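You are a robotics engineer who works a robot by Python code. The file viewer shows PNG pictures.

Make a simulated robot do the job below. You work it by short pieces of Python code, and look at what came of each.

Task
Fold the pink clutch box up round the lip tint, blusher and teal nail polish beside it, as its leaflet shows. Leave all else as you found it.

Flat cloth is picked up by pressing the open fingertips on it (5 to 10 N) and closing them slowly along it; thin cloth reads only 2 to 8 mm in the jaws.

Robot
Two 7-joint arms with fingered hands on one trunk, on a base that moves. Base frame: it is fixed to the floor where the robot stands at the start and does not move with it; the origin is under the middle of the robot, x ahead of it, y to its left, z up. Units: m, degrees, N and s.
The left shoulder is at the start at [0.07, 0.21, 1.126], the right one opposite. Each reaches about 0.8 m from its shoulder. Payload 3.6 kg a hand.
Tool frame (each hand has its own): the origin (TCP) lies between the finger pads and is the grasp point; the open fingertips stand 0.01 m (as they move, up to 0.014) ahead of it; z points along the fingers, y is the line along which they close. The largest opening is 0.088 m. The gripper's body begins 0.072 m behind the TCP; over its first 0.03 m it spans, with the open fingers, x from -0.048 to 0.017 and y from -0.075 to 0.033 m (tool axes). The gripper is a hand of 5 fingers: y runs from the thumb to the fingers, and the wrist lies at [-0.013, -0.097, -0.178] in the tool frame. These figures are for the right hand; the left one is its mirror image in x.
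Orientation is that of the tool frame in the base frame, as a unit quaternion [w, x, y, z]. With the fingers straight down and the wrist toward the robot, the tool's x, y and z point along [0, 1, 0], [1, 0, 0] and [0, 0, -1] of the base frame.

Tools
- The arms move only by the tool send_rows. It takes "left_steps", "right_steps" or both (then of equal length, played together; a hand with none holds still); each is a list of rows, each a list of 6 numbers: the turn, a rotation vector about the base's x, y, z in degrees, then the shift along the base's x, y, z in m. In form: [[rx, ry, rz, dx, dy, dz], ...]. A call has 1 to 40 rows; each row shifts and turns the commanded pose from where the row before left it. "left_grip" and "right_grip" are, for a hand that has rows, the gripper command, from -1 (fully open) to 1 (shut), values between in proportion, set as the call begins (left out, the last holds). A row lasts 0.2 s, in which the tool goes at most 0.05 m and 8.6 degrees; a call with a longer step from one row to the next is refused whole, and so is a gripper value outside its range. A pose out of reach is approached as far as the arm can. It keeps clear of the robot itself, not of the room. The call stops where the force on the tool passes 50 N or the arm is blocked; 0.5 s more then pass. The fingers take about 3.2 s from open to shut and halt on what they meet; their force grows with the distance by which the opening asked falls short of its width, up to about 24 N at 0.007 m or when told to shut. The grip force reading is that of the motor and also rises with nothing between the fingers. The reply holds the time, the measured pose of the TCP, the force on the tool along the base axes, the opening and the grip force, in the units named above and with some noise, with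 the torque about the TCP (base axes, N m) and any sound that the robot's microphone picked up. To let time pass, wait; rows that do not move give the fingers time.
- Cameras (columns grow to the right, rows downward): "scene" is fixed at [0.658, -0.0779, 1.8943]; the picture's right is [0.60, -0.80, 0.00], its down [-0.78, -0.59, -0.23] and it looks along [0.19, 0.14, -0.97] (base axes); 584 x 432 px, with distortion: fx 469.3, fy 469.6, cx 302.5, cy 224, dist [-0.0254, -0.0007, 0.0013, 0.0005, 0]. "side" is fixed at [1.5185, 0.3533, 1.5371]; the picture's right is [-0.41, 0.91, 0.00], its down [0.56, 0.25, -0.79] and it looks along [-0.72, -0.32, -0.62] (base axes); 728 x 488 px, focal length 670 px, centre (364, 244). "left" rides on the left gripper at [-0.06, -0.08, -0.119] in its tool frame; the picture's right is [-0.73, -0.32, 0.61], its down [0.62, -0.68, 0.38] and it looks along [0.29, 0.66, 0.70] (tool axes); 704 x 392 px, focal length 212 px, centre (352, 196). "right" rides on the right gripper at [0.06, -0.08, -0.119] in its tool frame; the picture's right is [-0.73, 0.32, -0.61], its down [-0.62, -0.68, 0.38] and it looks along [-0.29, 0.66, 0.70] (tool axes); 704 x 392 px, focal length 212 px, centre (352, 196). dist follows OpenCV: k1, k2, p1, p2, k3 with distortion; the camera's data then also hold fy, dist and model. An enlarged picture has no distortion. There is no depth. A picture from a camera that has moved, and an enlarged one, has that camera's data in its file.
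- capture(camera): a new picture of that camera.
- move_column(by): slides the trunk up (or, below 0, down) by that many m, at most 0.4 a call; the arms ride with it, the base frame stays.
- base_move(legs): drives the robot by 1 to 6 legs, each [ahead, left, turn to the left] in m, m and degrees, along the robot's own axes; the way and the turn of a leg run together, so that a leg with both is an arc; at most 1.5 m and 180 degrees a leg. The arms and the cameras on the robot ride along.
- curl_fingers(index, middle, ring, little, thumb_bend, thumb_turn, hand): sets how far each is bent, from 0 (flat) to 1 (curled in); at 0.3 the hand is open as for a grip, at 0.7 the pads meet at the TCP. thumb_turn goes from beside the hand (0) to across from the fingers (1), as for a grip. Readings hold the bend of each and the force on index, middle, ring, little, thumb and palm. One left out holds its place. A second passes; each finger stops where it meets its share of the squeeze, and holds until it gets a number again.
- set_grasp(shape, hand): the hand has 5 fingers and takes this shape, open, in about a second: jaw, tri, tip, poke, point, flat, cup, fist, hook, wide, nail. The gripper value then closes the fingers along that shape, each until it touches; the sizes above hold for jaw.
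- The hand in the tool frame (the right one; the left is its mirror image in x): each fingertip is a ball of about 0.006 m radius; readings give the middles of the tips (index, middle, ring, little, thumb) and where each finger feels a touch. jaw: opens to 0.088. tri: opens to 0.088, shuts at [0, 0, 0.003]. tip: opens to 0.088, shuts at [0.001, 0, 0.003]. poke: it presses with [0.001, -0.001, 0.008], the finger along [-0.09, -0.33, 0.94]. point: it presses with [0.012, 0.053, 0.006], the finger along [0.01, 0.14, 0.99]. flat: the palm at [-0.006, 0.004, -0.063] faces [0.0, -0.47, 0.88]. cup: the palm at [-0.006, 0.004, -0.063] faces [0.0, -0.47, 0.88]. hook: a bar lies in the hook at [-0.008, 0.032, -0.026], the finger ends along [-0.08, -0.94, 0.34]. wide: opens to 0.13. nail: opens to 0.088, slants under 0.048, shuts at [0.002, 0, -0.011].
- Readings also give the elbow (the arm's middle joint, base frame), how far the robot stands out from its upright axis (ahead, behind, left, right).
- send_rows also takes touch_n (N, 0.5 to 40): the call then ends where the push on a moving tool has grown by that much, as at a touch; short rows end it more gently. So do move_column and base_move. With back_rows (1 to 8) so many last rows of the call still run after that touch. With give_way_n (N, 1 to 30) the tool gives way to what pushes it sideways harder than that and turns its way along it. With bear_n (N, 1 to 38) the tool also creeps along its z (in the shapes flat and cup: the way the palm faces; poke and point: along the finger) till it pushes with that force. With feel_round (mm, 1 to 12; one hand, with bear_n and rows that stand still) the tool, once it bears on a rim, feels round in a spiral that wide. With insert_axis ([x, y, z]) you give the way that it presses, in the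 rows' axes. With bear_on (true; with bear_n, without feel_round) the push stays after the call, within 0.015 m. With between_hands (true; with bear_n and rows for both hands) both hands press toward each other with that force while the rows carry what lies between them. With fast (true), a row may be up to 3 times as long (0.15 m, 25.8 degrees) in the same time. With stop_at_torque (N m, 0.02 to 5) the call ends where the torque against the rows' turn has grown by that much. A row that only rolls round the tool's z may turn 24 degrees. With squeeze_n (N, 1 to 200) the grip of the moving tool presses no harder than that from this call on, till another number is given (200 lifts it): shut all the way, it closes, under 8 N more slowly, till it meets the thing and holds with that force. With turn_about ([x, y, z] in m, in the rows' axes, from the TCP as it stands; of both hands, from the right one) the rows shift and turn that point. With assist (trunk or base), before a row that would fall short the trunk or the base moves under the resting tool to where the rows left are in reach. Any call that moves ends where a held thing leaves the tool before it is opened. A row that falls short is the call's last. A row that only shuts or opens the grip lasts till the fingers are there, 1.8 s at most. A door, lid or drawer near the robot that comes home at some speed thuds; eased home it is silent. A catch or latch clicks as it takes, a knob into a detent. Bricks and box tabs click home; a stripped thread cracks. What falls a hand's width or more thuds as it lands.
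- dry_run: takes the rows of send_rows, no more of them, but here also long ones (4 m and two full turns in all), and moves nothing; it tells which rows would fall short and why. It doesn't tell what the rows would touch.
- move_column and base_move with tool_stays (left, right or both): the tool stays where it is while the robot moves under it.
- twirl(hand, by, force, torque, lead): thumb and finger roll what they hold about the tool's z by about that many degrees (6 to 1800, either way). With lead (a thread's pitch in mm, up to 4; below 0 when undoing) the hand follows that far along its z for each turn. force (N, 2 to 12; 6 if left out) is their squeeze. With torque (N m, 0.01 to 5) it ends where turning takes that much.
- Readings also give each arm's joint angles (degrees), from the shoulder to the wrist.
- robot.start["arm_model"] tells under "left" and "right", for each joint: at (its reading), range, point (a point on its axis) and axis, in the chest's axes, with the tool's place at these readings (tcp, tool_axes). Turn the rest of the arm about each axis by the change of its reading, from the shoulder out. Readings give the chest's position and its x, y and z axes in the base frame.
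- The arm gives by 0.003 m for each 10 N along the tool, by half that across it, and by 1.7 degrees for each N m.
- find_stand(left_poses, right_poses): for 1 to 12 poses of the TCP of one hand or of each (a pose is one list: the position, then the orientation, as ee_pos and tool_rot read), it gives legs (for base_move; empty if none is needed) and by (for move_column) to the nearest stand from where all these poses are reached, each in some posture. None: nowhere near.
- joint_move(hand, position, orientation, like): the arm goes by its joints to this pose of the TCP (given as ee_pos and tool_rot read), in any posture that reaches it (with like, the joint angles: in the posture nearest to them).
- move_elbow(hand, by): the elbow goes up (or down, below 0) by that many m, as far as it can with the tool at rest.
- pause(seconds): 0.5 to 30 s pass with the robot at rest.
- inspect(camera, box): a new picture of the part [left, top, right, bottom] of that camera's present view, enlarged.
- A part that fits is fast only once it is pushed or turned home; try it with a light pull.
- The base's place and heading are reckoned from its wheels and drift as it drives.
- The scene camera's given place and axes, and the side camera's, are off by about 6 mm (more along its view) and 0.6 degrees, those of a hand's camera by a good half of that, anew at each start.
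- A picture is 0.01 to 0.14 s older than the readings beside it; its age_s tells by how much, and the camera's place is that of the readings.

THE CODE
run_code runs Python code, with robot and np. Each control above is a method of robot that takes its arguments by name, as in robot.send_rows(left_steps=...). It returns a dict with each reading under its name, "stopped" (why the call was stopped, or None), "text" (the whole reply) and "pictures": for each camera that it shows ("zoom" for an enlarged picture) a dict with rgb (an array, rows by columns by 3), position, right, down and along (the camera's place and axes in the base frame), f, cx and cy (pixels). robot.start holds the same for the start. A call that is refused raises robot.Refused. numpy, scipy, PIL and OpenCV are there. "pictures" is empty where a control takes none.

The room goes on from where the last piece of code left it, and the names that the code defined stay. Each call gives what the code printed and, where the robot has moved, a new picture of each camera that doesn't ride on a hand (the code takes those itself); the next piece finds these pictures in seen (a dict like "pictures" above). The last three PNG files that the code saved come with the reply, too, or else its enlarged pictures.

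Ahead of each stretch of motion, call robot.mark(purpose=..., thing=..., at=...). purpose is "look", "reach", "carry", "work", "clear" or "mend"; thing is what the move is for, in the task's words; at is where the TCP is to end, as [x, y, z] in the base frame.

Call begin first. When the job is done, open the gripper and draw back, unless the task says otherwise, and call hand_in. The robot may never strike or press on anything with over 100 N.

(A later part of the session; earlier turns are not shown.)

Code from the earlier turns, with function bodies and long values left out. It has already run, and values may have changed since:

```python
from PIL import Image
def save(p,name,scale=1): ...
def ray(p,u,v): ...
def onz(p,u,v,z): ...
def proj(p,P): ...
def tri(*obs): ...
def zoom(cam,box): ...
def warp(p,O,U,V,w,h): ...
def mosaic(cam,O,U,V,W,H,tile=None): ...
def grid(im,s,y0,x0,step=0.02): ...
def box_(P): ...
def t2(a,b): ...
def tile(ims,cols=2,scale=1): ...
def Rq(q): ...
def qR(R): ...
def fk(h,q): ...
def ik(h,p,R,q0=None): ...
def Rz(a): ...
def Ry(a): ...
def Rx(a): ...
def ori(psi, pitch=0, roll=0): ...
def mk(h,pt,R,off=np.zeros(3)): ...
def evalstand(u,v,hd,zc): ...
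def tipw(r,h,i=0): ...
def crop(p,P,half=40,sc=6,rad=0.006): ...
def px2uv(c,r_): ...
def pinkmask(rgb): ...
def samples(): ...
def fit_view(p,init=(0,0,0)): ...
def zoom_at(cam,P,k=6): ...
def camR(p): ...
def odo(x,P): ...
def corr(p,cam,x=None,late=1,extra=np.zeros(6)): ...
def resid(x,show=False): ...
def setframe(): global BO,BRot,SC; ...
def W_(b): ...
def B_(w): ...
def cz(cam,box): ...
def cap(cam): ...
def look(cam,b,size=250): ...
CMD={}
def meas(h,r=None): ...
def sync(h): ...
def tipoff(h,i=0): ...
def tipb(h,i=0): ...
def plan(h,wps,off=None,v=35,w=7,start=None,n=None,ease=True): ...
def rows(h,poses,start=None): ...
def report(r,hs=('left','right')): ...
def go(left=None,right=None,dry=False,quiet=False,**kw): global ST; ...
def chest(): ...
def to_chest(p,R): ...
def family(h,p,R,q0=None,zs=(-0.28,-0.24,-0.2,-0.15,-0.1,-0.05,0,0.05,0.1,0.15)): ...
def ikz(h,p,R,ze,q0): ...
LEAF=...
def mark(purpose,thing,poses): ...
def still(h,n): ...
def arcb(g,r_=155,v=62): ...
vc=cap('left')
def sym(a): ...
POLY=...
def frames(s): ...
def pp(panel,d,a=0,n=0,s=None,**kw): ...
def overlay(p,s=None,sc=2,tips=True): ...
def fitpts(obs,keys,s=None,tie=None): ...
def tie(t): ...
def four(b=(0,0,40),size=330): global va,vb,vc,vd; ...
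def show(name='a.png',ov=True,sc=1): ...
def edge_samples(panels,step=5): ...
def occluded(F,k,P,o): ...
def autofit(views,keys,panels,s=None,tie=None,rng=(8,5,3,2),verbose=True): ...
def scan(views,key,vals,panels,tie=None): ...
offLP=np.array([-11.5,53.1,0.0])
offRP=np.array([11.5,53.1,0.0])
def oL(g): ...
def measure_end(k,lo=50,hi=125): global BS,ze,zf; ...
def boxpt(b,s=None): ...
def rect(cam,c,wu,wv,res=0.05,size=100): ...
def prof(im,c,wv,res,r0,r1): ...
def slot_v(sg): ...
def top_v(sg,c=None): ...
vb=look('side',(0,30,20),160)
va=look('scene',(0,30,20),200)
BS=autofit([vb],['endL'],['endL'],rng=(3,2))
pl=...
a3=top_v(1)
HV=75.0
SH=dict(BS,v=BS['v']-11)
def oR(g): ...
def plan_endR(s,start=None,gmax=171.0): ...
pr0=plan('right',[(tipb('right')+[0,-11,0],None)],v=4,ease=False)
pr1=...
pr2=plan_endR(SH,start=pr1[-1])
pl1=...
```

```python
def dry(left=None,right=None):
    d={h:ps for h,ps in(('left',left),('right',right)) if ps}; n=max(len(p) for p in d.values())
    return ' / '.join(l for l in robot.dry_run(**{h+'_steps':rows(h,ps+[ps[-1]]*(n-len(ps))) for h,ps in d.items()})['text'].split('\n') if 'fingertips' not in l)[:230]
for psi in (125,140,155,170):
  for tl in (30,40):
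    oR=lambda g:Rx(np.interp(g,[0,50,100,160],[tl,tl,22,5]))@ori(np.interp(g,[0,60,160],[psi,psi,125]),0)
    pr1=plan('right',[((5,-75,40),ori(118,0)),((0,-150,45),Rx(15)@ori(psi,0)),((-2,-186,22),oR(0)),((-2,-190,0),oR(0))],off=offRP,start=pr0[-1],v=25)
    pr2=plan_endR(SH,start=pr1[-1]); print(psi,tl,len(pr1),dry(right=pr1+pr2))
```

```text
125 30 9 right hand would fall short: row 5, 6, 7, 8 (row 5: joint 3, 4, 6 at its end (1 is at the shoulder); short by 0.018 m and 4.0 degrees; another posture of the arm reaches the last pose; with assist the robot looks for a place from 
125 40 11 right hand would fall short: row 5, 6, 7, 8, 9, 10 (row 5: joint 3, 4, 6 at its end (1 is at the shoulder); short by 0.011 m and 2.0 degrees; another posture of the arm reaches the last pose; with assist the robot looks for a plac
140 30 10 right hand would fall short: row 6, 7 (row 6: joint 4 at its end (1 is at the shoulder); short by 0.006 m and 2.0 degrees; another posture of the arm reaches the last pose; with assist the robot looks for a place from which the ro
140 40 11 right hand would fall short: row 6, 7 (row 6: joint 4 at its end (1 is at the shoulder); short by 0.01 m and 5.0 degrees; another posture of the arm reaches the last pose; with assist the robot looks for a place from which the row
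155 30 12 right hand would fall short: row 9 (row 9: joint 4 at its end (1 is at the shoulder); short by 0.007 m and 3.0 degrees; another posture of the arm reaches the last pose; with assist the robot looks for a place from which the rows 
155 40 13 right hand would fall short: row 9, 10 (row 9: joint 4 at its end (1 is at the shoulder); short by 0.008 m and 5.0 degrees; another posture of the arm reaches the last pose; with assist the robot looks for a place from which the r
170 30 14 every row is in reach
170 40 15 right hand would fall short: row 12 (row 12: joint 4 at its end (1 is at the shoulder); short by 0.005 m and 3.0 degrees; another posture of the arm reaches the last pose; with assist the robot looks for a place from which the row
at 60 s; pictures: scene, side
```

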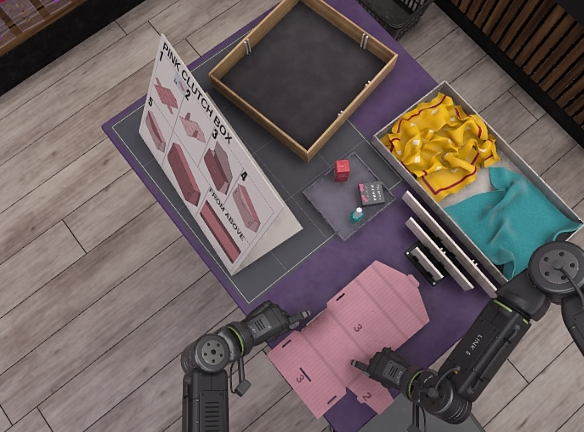

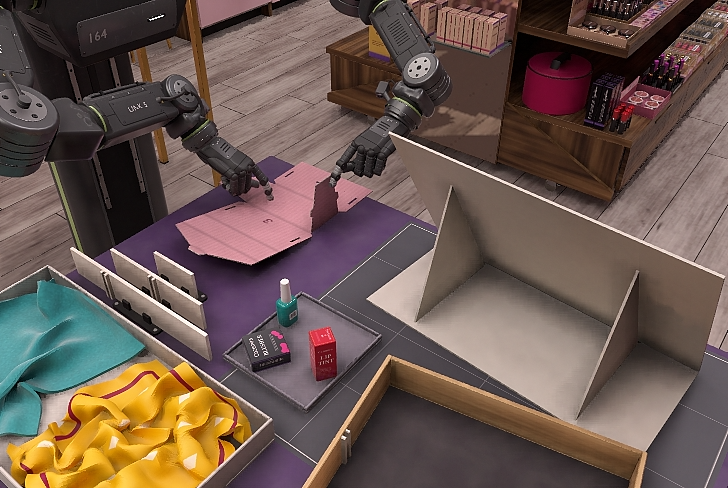

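```python
def chain(name,pts_,rs,step=4):
    out=[]
    for (a,b,ra,rb) in zip(pts_[:-1],pts_[1:],rs[:-1],rs[1:]):
        a=np.array(a,float);b=np.array(b,float); n=int(np.linalg.norm(b-a)/step)+2
        for t in np.linspace(0,1,n): out.append((name,a+(b-a)*t,ra+(rb-ra)*t))
    return out
BODY=sum([chain('palm',[(x,-36,-98),(x,18,-70)],[15,14]) for x in(-33,-14,5)],[])+chain('wrist',[(-13,-60,-130),(-13,-97,-178)],[40,48],10)+[('cam',np.array([63,-87,-127.]),20)]
CURL={'middle':chain('middle',[(-6,27,-65),(-7,22,-25),(-8,-3,-35),(-7.8,-6,-49)],[8.3,8,7.3,6]),'ring':chain('ring',[(-23,25,-66),(-22,19,-28),(-21,-5,-38),(-21,-8.7,-51.6)],[8.3,8,7.3,6]),'little':chain('little',[(-39,18,-69),(-35,12,-37),(-32,-6,-44),(-31,-9,-56)],[8,7.5,7,5.5])}
POINT=BODY+sum(CURL.values(),[])+chain('index',[(12,27,-67),(12,46,-36),(11.7,52,-14)],[8.3,8,7.3])+chain('tip',[(11.7,52.4,-8),(11.5,53.1,0)],[6.2,5.8])+chain('thumb',[(6,-32,-85),(10,-22,-42),(13,6,-24),(14.6,26.2,-22.2)],[14,11,8.5,7])
def spheres(h,model,p,R):
    C=np.array([m[1] for m in model])*([-1,1,1] if h=='left' else 1); return np.array([m[0] for m in model]),p+C@R.T,np.array([m[2] for m in model])
def polydist(poly,Q):
    d=np.full(len(Q),1e9); ins=np.zeros(len(Q),bool)
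    for a,b in zip(poly,np.roll(poly,-1,0)):
        e=b-a
        if e@e<1e-9: continue
        t=np.clip((Q-a)@e/(e@e),0,1); d=np.minimum(d,np.linalg.norm(Q-a-t[:,None]*e,axis=1))
        ins^=((a[1]>Q[:,1])!=(b[1]>Q[:,1]))&(Q[:,0]<e[0]*(Q[:,1]-a[1])/(e[1]+1e-12)+a[0])
    return np.where(ins,0,d)
def prism(poly,z0,z1,C): return np.hypot(polydist(np.array(poly,float),C[:,:2]),np.maximum(0,np.maximum(z0-C[:,2],C[:,2]-z1)))
OBS={'table':([(-115,-154),(700,-180),(700,700),(-88,700)],-30,0),'rack':([(258,47),(295,102),(332,152),(345,152),(345,-148),(325,-148),(292,-100),(258,-42)],0,58),'bin':([(362,-160),(375,300),(650,300),(650,-160)],0,75)}
def clear(h,poses,model=None,states=None,thr=6,skip=()):
    model=model or POINT; res={}
    for i,(p,R) in enumerate(poses):
        N,C,r_=spheres(h,model,p,R); F=frames(BS if states is None else states[i]); D={}
        for k,(o,Rk) in F.items(): D[k]=prism(POLY[k],-1,1,(C-o)@Rk)
        for k,ob in OBS.items(): D[k]=prism(*ob,C)
        a=LEAF[2]-LEAF[1]; a/=np.linalg.norm(a); b=LEAF[0]-LEAF[1]; b-=a*(a@b); Lh=np.linalg.norm(b); b/=Lh
        D['leaflet']=prism([(0,0),(420,0),(420,Lh),(0,Lh)],-4,4,(C-LEAF[1])@np.array([a,b,np.cross(a,b)]).T)
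        for k,d in D.items():
            d=d-r_
            for nme in set(N[d<thr]):
                m=d[N==nme].min()
                if (nme,k) not in skip and m<res.get((nme,k),(1e9,))[0]: res[(str(nme),k)]=(round(float(m),1),i)
    return res
def angR(p,R,s):
    t=p+R@offRP-boxpt((0,-HV,1),s); return max(0,np.degrees(np.arctan2(t[2],-t[1]))+6) if t[2]>-8 else 0
for psi,tl in [(150,40),(160,42),(170,42),(165,48)]:
    oR=lambda g:Rx(np.interp(g,[0,40,100,160],[tl,tl,25,5]))@ori(np.interp(g,[0,40,100,160],[psi,psi,140,125]),0)
    pr1=plan('right',[((5,-75,24),ori(125,0)),((3,-125,24),Rx(12)@ori(psi-12,0)),((0,-178,18),Rx(tl-14)@ori(psi,0)),((-2,-186,-2),oR(0))],off=offRP,start=pr0[-1],v=25)
    pr2=plan_endR(SH,start=pr1[-1]); print(psi,tl,len(pr1),dry(right=pr1+pr2)); print('   ',clear('right',pr1,states=[SH]*40)); print('   ',clear('right',pr2,states=[dict(SH,endR=angR(*q,SH)) for q in pr2]))
print(clear('left',pl1,states=[SH]*40))
```

```text
150 40 11 every row is in reach
    {('tip', 'base'): (3.5, 0), ('tip', 'table'): (5.4, 0)}
    {('tip', 'endR'): (-4.3, 3), ('index', 'endR'): (-4.6, 5), ('tip', 'table'): (3.1, 3)}
160 42 12 every row is in reach
    {('tip', 'base'): (3.5, 0), ('tip', 'table'): (5.4, 0)}
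    {('index', 'endR'): (-4.4, 5), ('tip', 'table'): (3.1, 3), ('tip', 'endR'): (-4.1, 3)}
170 42 14 every row is in reach
    {('tip', 'base'): (3.0, 0), ('tip', 'table'): (4.9, 0)}
    {('tip', 'endR'): (-4.2, 3), ('index', 'endR'): (-4.5, 5), ('tip', 'table'): (3.1, 3)}
165 48 14 every row is in reach
    {('tip', 'base'): (3.1, 0), ('tip', 'table'): (5.0, 0)}
    {('index', 'endR'): (-3.4, 5), ('tip', 'table'): (3.1, 3), ('tip', 'endR'): (-3.4, 3)}
{('tip', 'base'): (1.3, 8), ('tip', 'table'): (3.2, 8)}
at 60 s; pictures: scene, side
```

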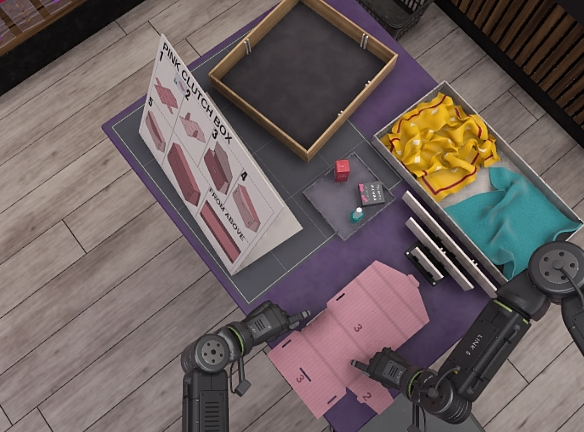

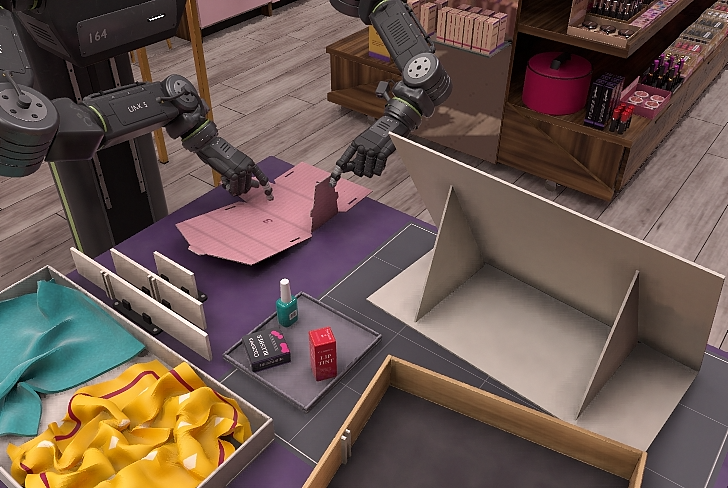

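```python
psi,tl=150,42
oR=lambda g:Rx(np.interp(g,[0,40,100,160],[tl,tl,25,5]))@ori(np.interp(g,[0,40,100,160],[psi,psi,140,125]),0)
mark('work','pink clutch box',pr0)
go(right=pr0,bear_n=4)
four((0,0,20),340); print(scan([va,vb],'v',np.arange(-14,3,0.5),['front','back','lid','flap'])); BS=autofit([va,vb],['back','front','u','v','yaw'],['front','back','lid','flap'])
print(pp('endR',86,0,0))
if BS['v']<-7:
    sync('left')
    pr1=plan('right',[((5,-75,24),ori(125,0)),((3,-125,24),Rx(12)@ori(psi-12,0)),((0,-178,18),Rx(tl-14)@ori(psi,0)),((-2,-186,-2),oR(0))],off=offRP,v=25)
    hL=boxpt((-22,33,8.5))
    pl1=plan('left',[((-22,86,106),ori(0,12)),((-30,48,102),ori(12,4)),(hL+[0,1,36],ori(20,0)),(hL,None)],off=offLP,n=len(pr1))
    print(dry(pl1,pr1),clear('left',pl1),clear('right',pr1))
    mark('reach','right end of the pink clutch box',pr1)
    go(left=pl1,right=pr1); go(left=still('left',3),bear_n=4,bear_on=True)
    four((0,-30,20),340); BS=autofit([va,vb],['back','front','u','v','yaw'],['front','back','lid','flap']); show()
```

```text
stopped: None | time: 60.8 | right_touch: [[0.0117, 0.0547, 0.0039], -, -, -, -]
  left tcp [-52.  108.7  67. ] tip [-3.7 91.7 82.6] err [-0.1 -0.1 -0.1] 0.0deg F [-0.21 -0.45  0.5 ] ff [0.0, 0.0, 0.0, 0.0, 0.1, 0.0] w 0.0805 q [ 72  37 -88  66 136 -61 -80] elb [-328. -101.  285.]
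  right tcp [  33.  -101.     5.2] tip [  6.3 -53.3   5. ] err [-1.   2.2  0.2] 0.2deg F [0.31 1.4  4.  ] ff [4.1, 0.0, 0.0, 0.0, 0.0, 0.0] w 0.0001 q [  71   25 -113  128   18  -78   94] elb [ 354. -151.  261.]
-7.0
n {(0, 'front'): 70, (0, 'back'): 26, (0, 'lid'): 16, (0, 'flap'): 22, (1, 'front'): 64, (1, 'back'): 36, (1, 'lid'): 18, (1, 'flap'): 32} med res 0.25
{'u': 0.7, 'v': -6.3, 'yaw': -0.9, 'tb': 0, 'tf': 0, 'endL': 90.5, 'endR': -0.1, 'front': 0.2, 'back': 13.2, 'lid': 0.3, 'flap': 0, 'tab': 0}
[  -1.9062 -167.2796    0.7515]
at 61 s; pictures: scene, side, 234_zoom.png, 235_zoom.png
```

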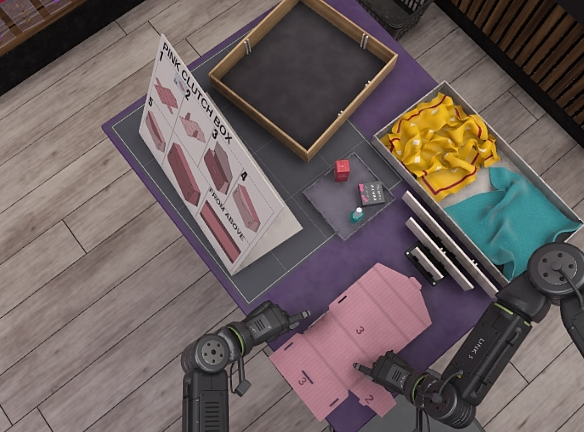

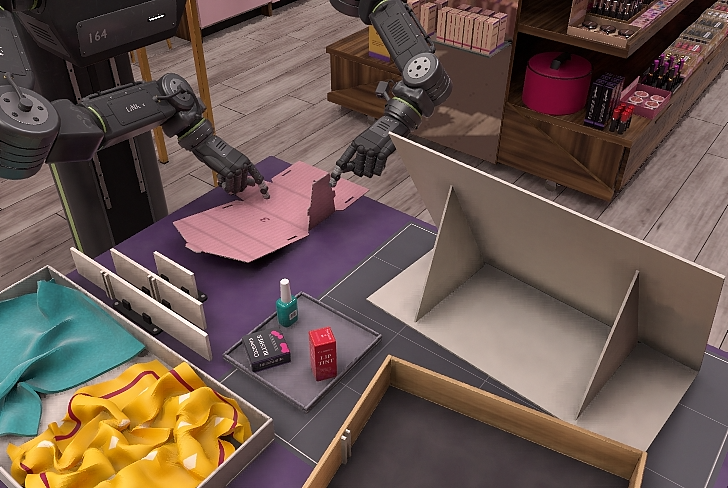

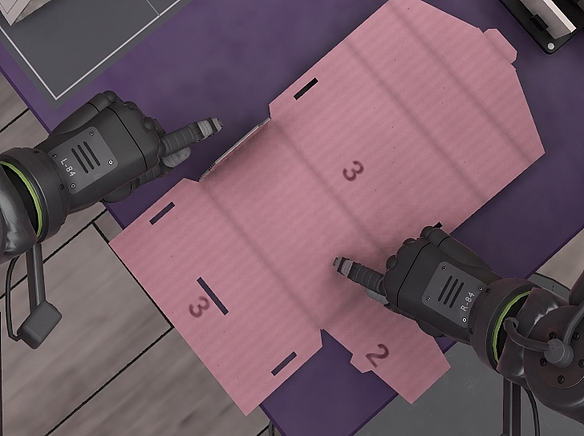

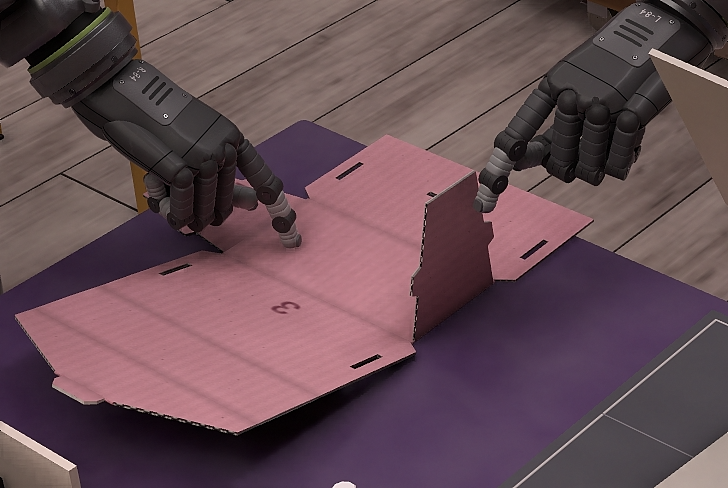

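```python
setframe(); sync('left'); sync('right')
pr1=plan('right',[((5,-75,24),ori(125,0)),((3,-125,24),Rx(12)@ori(psi-12,0)),((0,-174,18),Rx(tl-14)@ori(psi,0)),((-2,-182,-2),oR(0))],off=offRP,v=25)
hL=boxpt((-22,33,9))
pl1=plan('left',[((-22,86,106),ori(0,12)),((-30,48,102),ori(12,4)),(hL+[0,1,36],ori(20,0)),(hL,None)],off=offLP,n=len(pr1))
print(dry(pl1,pr1),clear('left',pl1),clear('right',pr1))
mark('reach','right end of the pink clutch box',pr1)
go(left=pl1,right=pr1); go(left=still('left',3),bear_n=4,bear_on=True)
four((0,-30,20),340); BS=autofit([va,vb],['back','front','u','v','yaw'],['front','back','lid','flap']); show()
print(pp('endR',86,0,0)); Image.fromarray(rect('scene',(0,-158,0),60,70,res=0.08)).save('b.png')
```

```text
every row is in reach {('tip', 'base'): (1.3, 10), ('tip', 'table'): (3.2, 10)} {('tip', 'base'): (4.0, 0), ('tip', 'table'): (6.0, 0)}
stopped: None | time: 63.7
  left tcp [-74.2  19.4   9.5] tip [-21.   25.4   9.4] err [ 0.4 -0.3  0.5] 0.4deg F [ 0.26 -0.25  0.4 ] ff [0.0, 0.1, 0.1, 0.0, 0.1, 0.0] w 0.0805 q [  85   50 -118  107   80  -24   -5] elb [-389. -129.  336.]
  right tcp [  50.1 -196.3  -14.7] tip [  -1.4 -184.6   -4.4] err [ 0.3 -1.9 -1.6] 0.7deg F [ 0.18 -0.37  0.4 ] ff [0.0, 0.1, 0.0, 0.0, 0.1, 0.0] w 0.0001 q [  45   37 -127  133  -50  -75   55] elb [ 404. -251.  172.]
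stopped: None | time: 65.0 | left_still pressing with: 4 | left_touch: [[-0.0117, 0.0518, 0.0049], -, -, -, -]
  left tcp [-73.5  20.3   6.9] tip [-20.4  26.3   6.9] err [ 1.1  0.6 -2.1] 0.3deg F [ 0.15 -0.16  0.17] ff [1.0, 0.1, 0.1, 0.0, 0.0, 0.0] w 0.0805 q [  85   49 -118  107   79  -24   -5] elb [-389. -127.  331.]
  right tcp [  50.  -196.4  -14.7] tip [  -1.5 -184.8   -4.3] err [ 0.3 -2.1 -1.6] 0.6deg F [-0.06 -0.09  0.02] ff [0.0, 0.0, 0.0, 0.0, 0.1, 0.1] w 0.0001 q [  45   37 -127  133  -50  -75   55] elb [ 404. -251.  172.]
n {(0, 'front'): 58, (0, 'back'): 36, (0, 'lid'): 15, (0, 'flap'): 20, (1, 'front'): 55, (1, 'back'): 36, (1, 'lid'): 18, (1, 'flap'): 32} med res 0.02
{'u': 2.3, 'v': -13.5, 'yaw': -0.4, 'tb': 0, 'tf': 0, 'endL': 90.5, 'endR': -0.1, 'front': 0.4, 'back': 13.5, 'lid': 0.3, 'flap': 0, 'tab': 0}
[   1.0965 -174.474     0.7515]
at 65 s; pictures: scene, side, a.png, b.png
```

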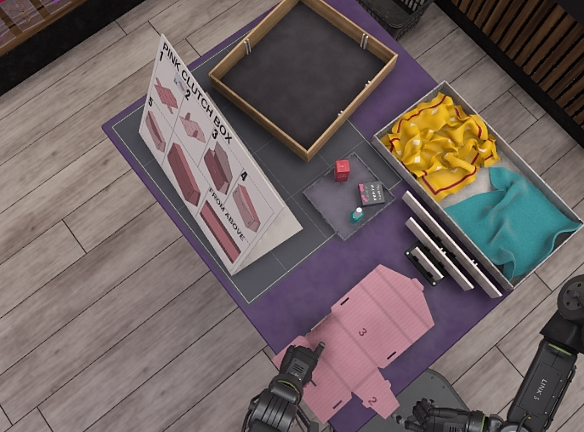

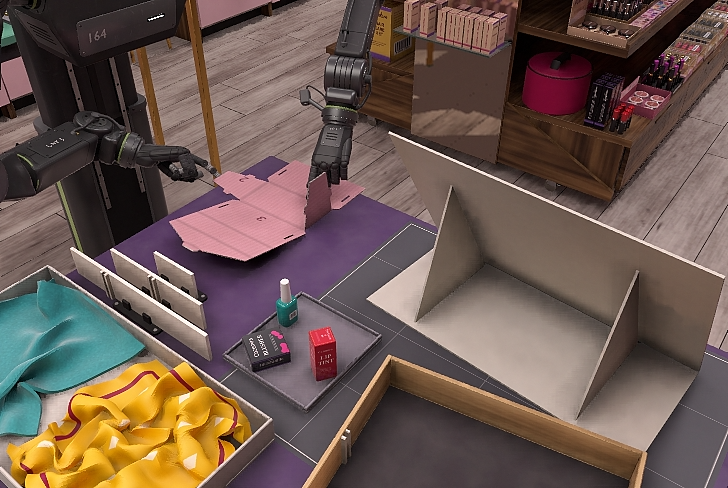

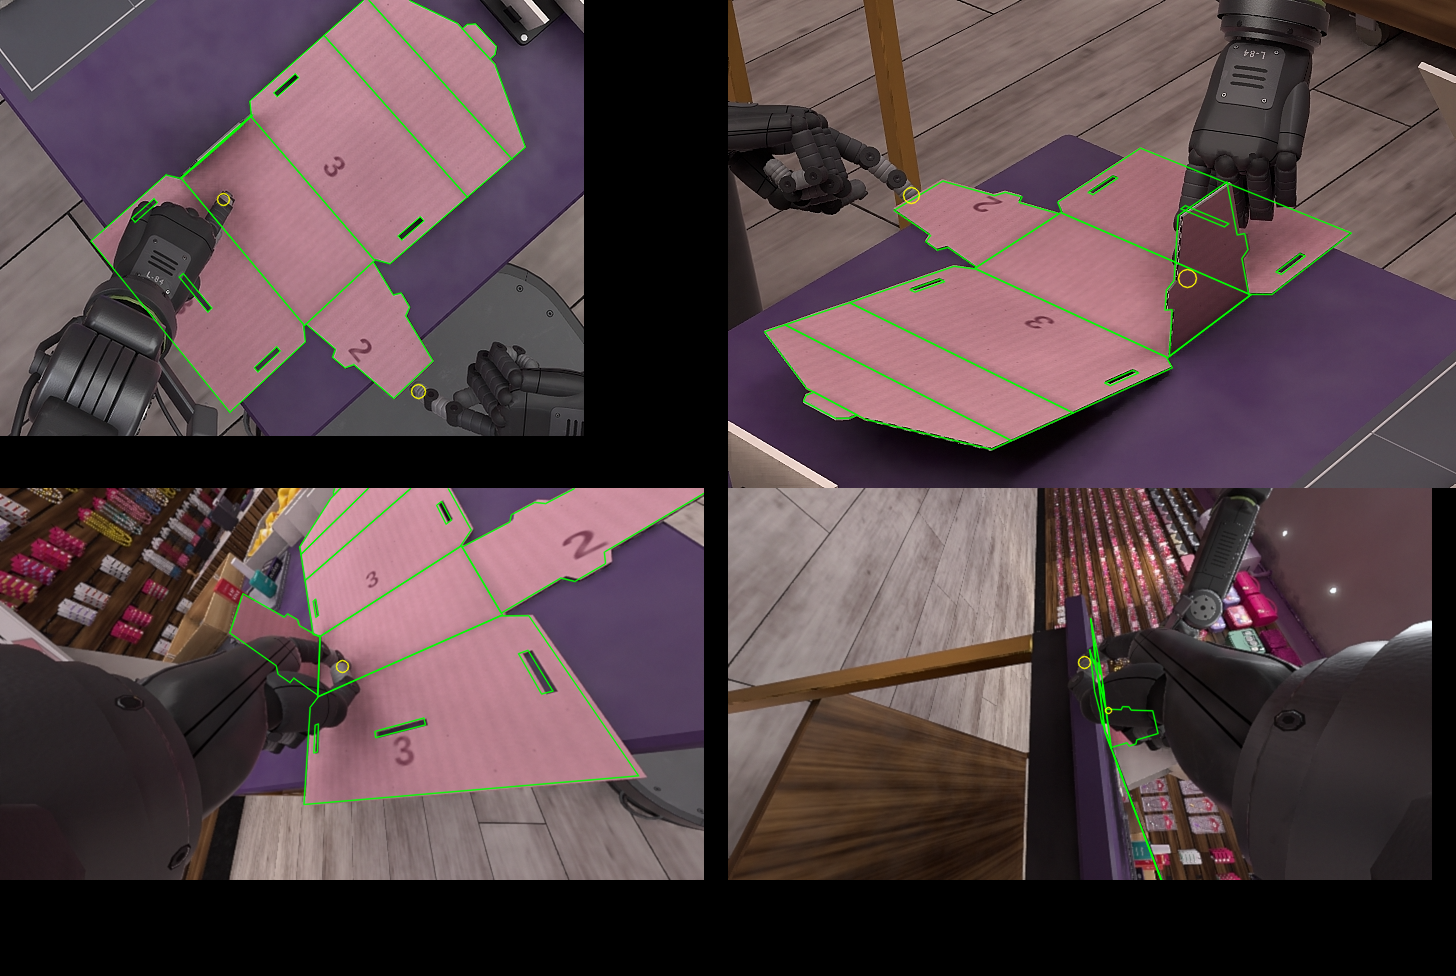

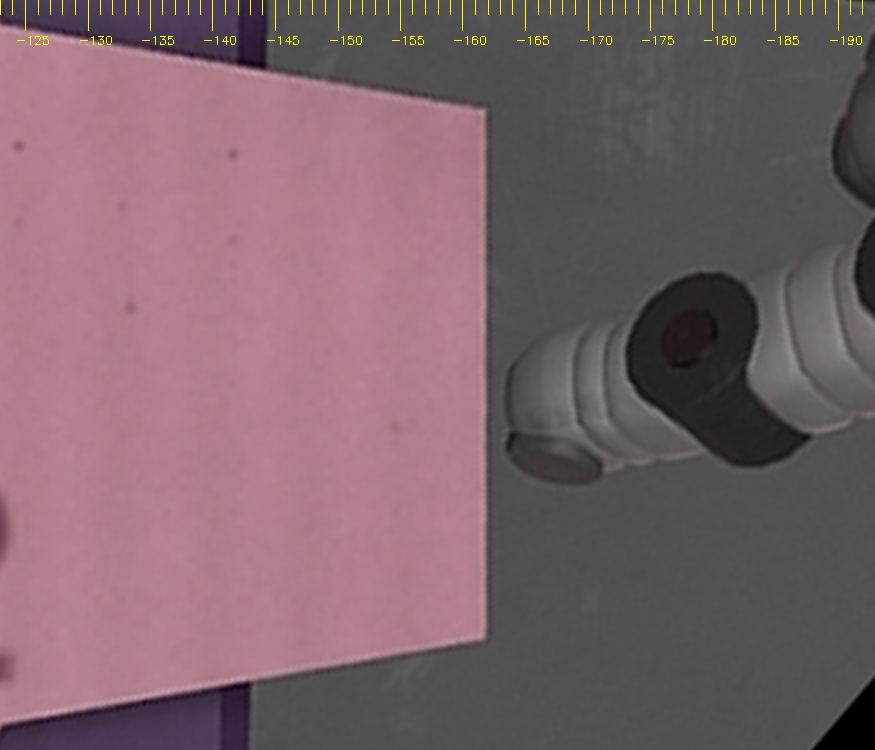

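```python
sync('right')
e=pp('endR',86,0,0,endR=0)
wps=[((0,-182,-15),oR(0)),((1,-169,-18),oR(0)),((1,-168,-3),oR(0))]
wps+=[(pp('endR',d,0,-6.7,endR=g),oR(g)) for g,d in [(12,78),(25,75),(40,72),(55,70),(70,68),(85,68),(100,68),(115,68),(130,68),(145,68),(158,68),(168.5,68)]]
pr2=plan('right',wps,off=offRP,v=12); print(dry(right=pr2))
mark('work','right end of the pink clutch box',pr2)
go(right=pr2)
four((0,-30,20),220); 
print(scan([vb,vc],'endR',np.arange(150,180,0.25),['endR'])); BS=autofit([va,vb],['back','u','v','yaw'],['front','back','lid','flap'])
ze=look('side',pp('endR',55),90); zh=look('left',pp('endR',55),90)
tile([overlay(ze,sc=1),overlay(zh,sc=1),ze,zh]).save('a.png'); show('b.png')
```

```text
every row is in reach
stopped: None | time: 70.0 | left_still pressing with: 4 | left_touch: [[-0.0122, 0.0547, 0.005], -, -, -, -] | right_touch: [[0.0118, 0.0541, 0.0056], -, -, -, -]
  left tcp [-73.4  20.4   4.8] tip [-19.5  27.2   5.1] err [ 0.2  0.1 -2.1] 0.4deg F [-0.65  0.17  4.3 ] ff [2.9, 0.0, 0.1, 0.1, 0.0, 0.0] w 0.0805 q [  85   49 -118  107   80  -24   -6] elb [-391. -129.  331.]
  right tcp [ 42.1 -60.6  17.6] tip [  1.6 -24.6  20.4] err [ 0.  -0.7 -0.3] 0.4deg F [0.1  0.02 0.3 ] ff [0.2, 0.0, 0.0, 0.1, 0.0, 0.1] w 0.0805 q [ 57  35 -92 124  20 -65  58] elb [ 396. -200.  217.]
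167.5
n {(0, 'front'): 32, (0, 'back'): 4, (0, 'lid'): 1, (1, 'front'): 39, (1, 'back'): 28} med res 0.11
{'u': 3.4, 'v': -12.4, 'yaw': -0.5, 'tb': 0, 'tf': 0, 'endL': 90.5, 'endR': 167.5, 'front': 0.4, 'back': 13.6, 'lid': 0.3, 'flap': 0, 'tab': 0}
at 70 s; pictures: scene, side, a.png, b.png
```

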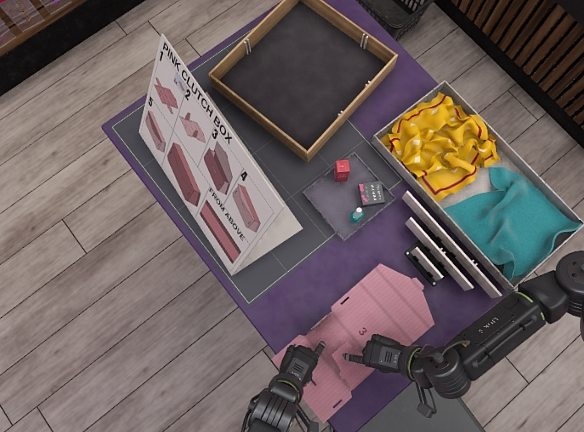

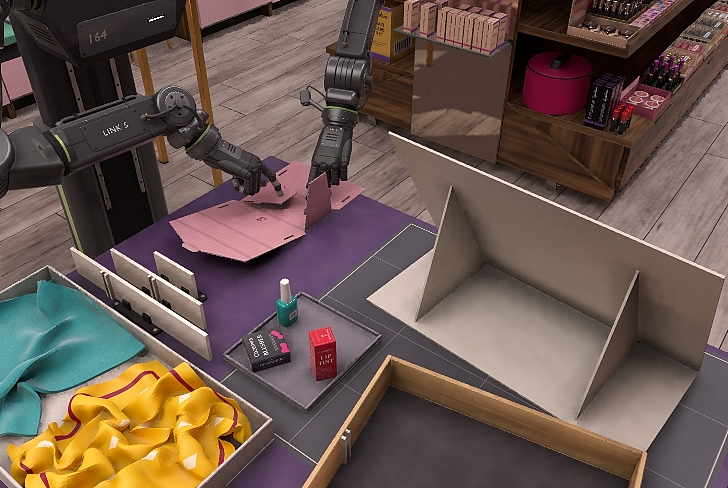

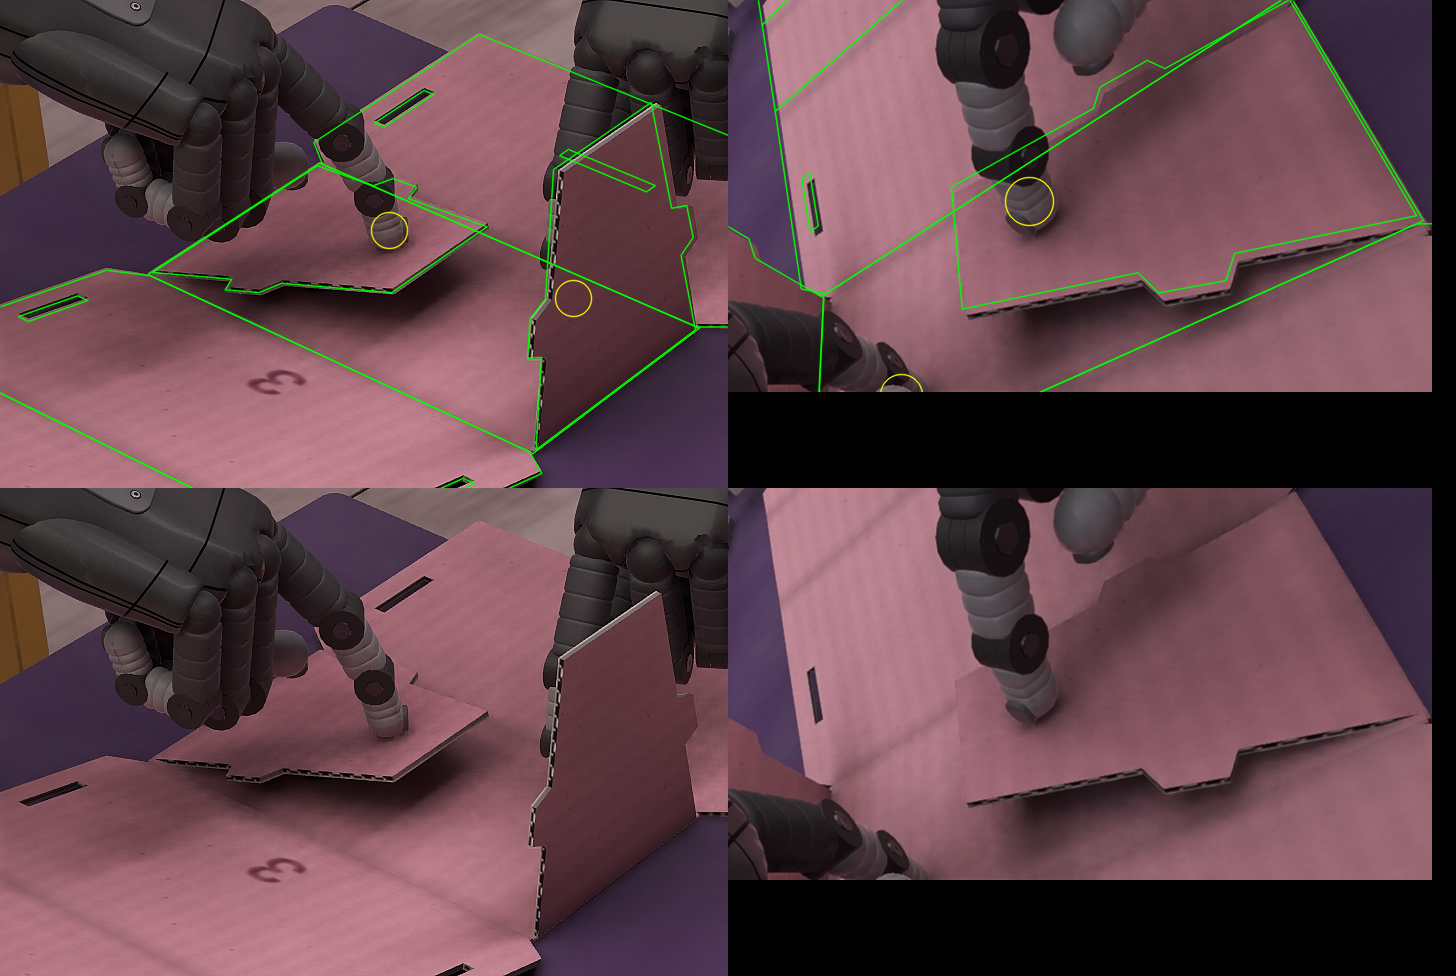

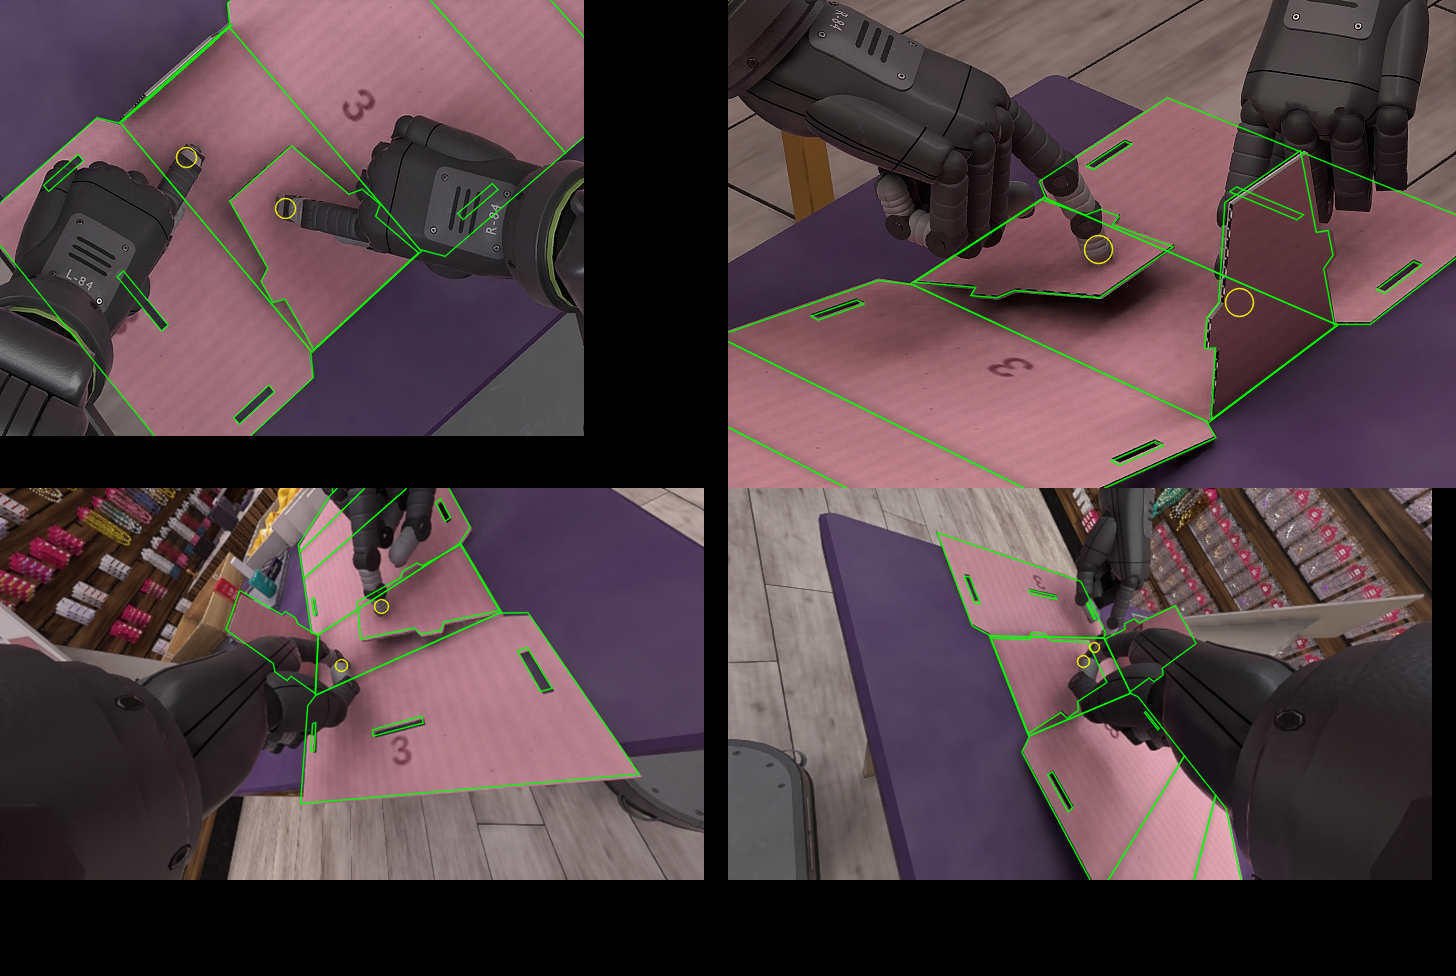

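```python
t1=autofit([vb,ze],['endR'],['endR'],rng=(3,2)); 
t2_=fitpts([(ze,(393,777-488),'endR',86,21.2,-.95),(ze,(488,712-488),'endR',86,-21.2,-.95)],['endR'])
print(tipb('right'))
```

```text
n {(0, 'endR'): 28, (1, 'endR'): 28} med res 0.28
{'u': 3.4, 'v': -12.4, 'yaw': -0.5, 'tb': 0, 'tf': 0, 'endL': 90.5, 'endR': 167.5, 'front': 0.4, 'back': 13.6, 'lid': 0.3, 'flap': 0, 'tab': 0}
res px [-2.2  0.9 -1.7  0.1]
{'u': 3.4, 'v': -12.4, 'yaw': -0.5, 'tb': 0, 'tf': 0, 'endL': 90.5, 'endR': 167.5, 'front': 0.4, 'back': 13.6, 'lid': 0.3, 'flap': 0, 'tab': 0}
[  1.5541 -24.5582  20.4439]
at 70 s; pictures: none, as the robot has not moved
```

```python
p0,R0_=CMD['right']; t0=p0+R0_@offRP
prA=[(p0+[0,0.3,-2.5],R0_),(p0+[0,0.5,-3.7],R0_)]
mark('work','right end of the pink clutch box',prA); go(right=prA)
ze=look('side',pp('endR',55),90); BS['endR']=170.8; BS=autofit([ze],['endR'],['endR'],rng=(5,3,2))
prB=plan('right',[(pp('endR',65,0,-6.7,endR=g),oR(max(g,110))) for g in (158,145,130,115,100)]+[(pp('endR',72,0,-8,endR=90),oR(110)),(pp('endR',88,0,-10,endR=86),oR(125))],off=offRP,v=12)
print(dry(right=prB))
if abs(BS['endR']-171)<1.3:
    mark('clear','right end of the pink clutch box',prB); go(right=prB); measure_end('endR'); a3=top_v(1); a4=top_v(-1); print(a3[:2],a4[:2]); Image.fromarray(np.hstack([a3[2],a4[2]])).save('a.png')
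```

```text
stopped: None | time: 71.1 | left_still pressing with: 4 | left_touch: [[-0.0131, 0.0532, 0.0038], -, -, -, -]
  left tcp [-73.2  20.3   5.2] tip [-21.7  27.    4.8] err [ 0.3  0.1 -1.7] 0.4deg F [0.01 0.92 4.8 ] ff [5.1, 0.1, 0.1, 0.0, 0.0, 0.0] w 0.0 q [  85   49 -117  106   80  -24   -6] elb [-388. -129.  331.]
  right tcp [ 42.5 -58.7  15. ] tip [  2.  -22.6  17.8] err [0.4 0.8 0.8] 0.3deg F [-0.03 -0.31 -0.7 ] ff [0.2, 0.0, 0.0, 0.0, 0.1, 0.1] w 0.0805 q [ 56  35 -93 124  19 -64  57] elb [ 396. -199.  215.]
n {(0, 'endR'): 33} med res 0.51
{'u': 3.4, 'v': -12.4, 'yaw': -0.5, 'tb': 0, 'tf': 0, 'endL': 90.5, 'endR': 171.0, 'front': 0.4, 'back': 13.6, 'lid': 0.3, 'flap': 0, 'tab': 0}
right hand would fall short: row 10, 11 (row 10: joint 4 at its end (1 is at the shoulder); short by 0.005 m and 1.0 degrees; the last pose is in reach with the trunk moved by 0.05 m; with assist the robot looks for a place from w
stopped: None | time: 73.5 | left_still pressing with: 4 | left_touch: [[-0.0133, 0.0542, 0.0036], -, -, -, -] | right hand out of reach, approached as far as the arm can: row 10 (row 10: joint 4 at its end (1 is at the shoulder); short by 0.006 m and 2.0 degrees)
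  left tcp [-73.3  20.2   5.1] tip [-20.3  27.4   5.3] err [ 0.2 -0.1 -1.8] 0.4deg F [0.36 0.69 4.4 ] ff [5.0, 0.0, 0.0, 0.0, 0.1, 0.1] w 0.0 q [  84   49 -117  106   80  -24   -6] elb [-388. -129.  333.]
  right tcp [  49.6 -125.1   68.7] tip [  3.6 -99.9  78.8] err [  1.9   7.6 -10.6] 3.6deg F [-0.43 -0.4   0.3 ] ff [0.0, 0.1, 0.1, 0.1, 0.0, 0.0] w 0.0805 q [ 54  41 -98 144   1 -73  53] elb [ 419. -225.  216.]
92.0
n {(0, 'front'): 55, (0, 'back'): 36, (0, 'lid'): 14, (0, 'flap'): 19, (1, 'front'): 54, (1, 'back'): 36, (1, 'lid'): 17, (1, 'flap'): 22} med res 0.02
{'u': 3.2, 'v': -12.5, 'yaw': -0.5, 'tb': 0, 'tf': 0, 'endL': 90.5, 'endR': 92.0, 'front': 0.4, 'back': 13.5, 'lid': 0.3, 'flap': 0, 'tab': 0}
(np.float64(75.9), np.float64(77.75)) (np.float64(-74.1), np.float64(-72.25))
at 74 s; pictures: scene, side, b.png, a.png
```

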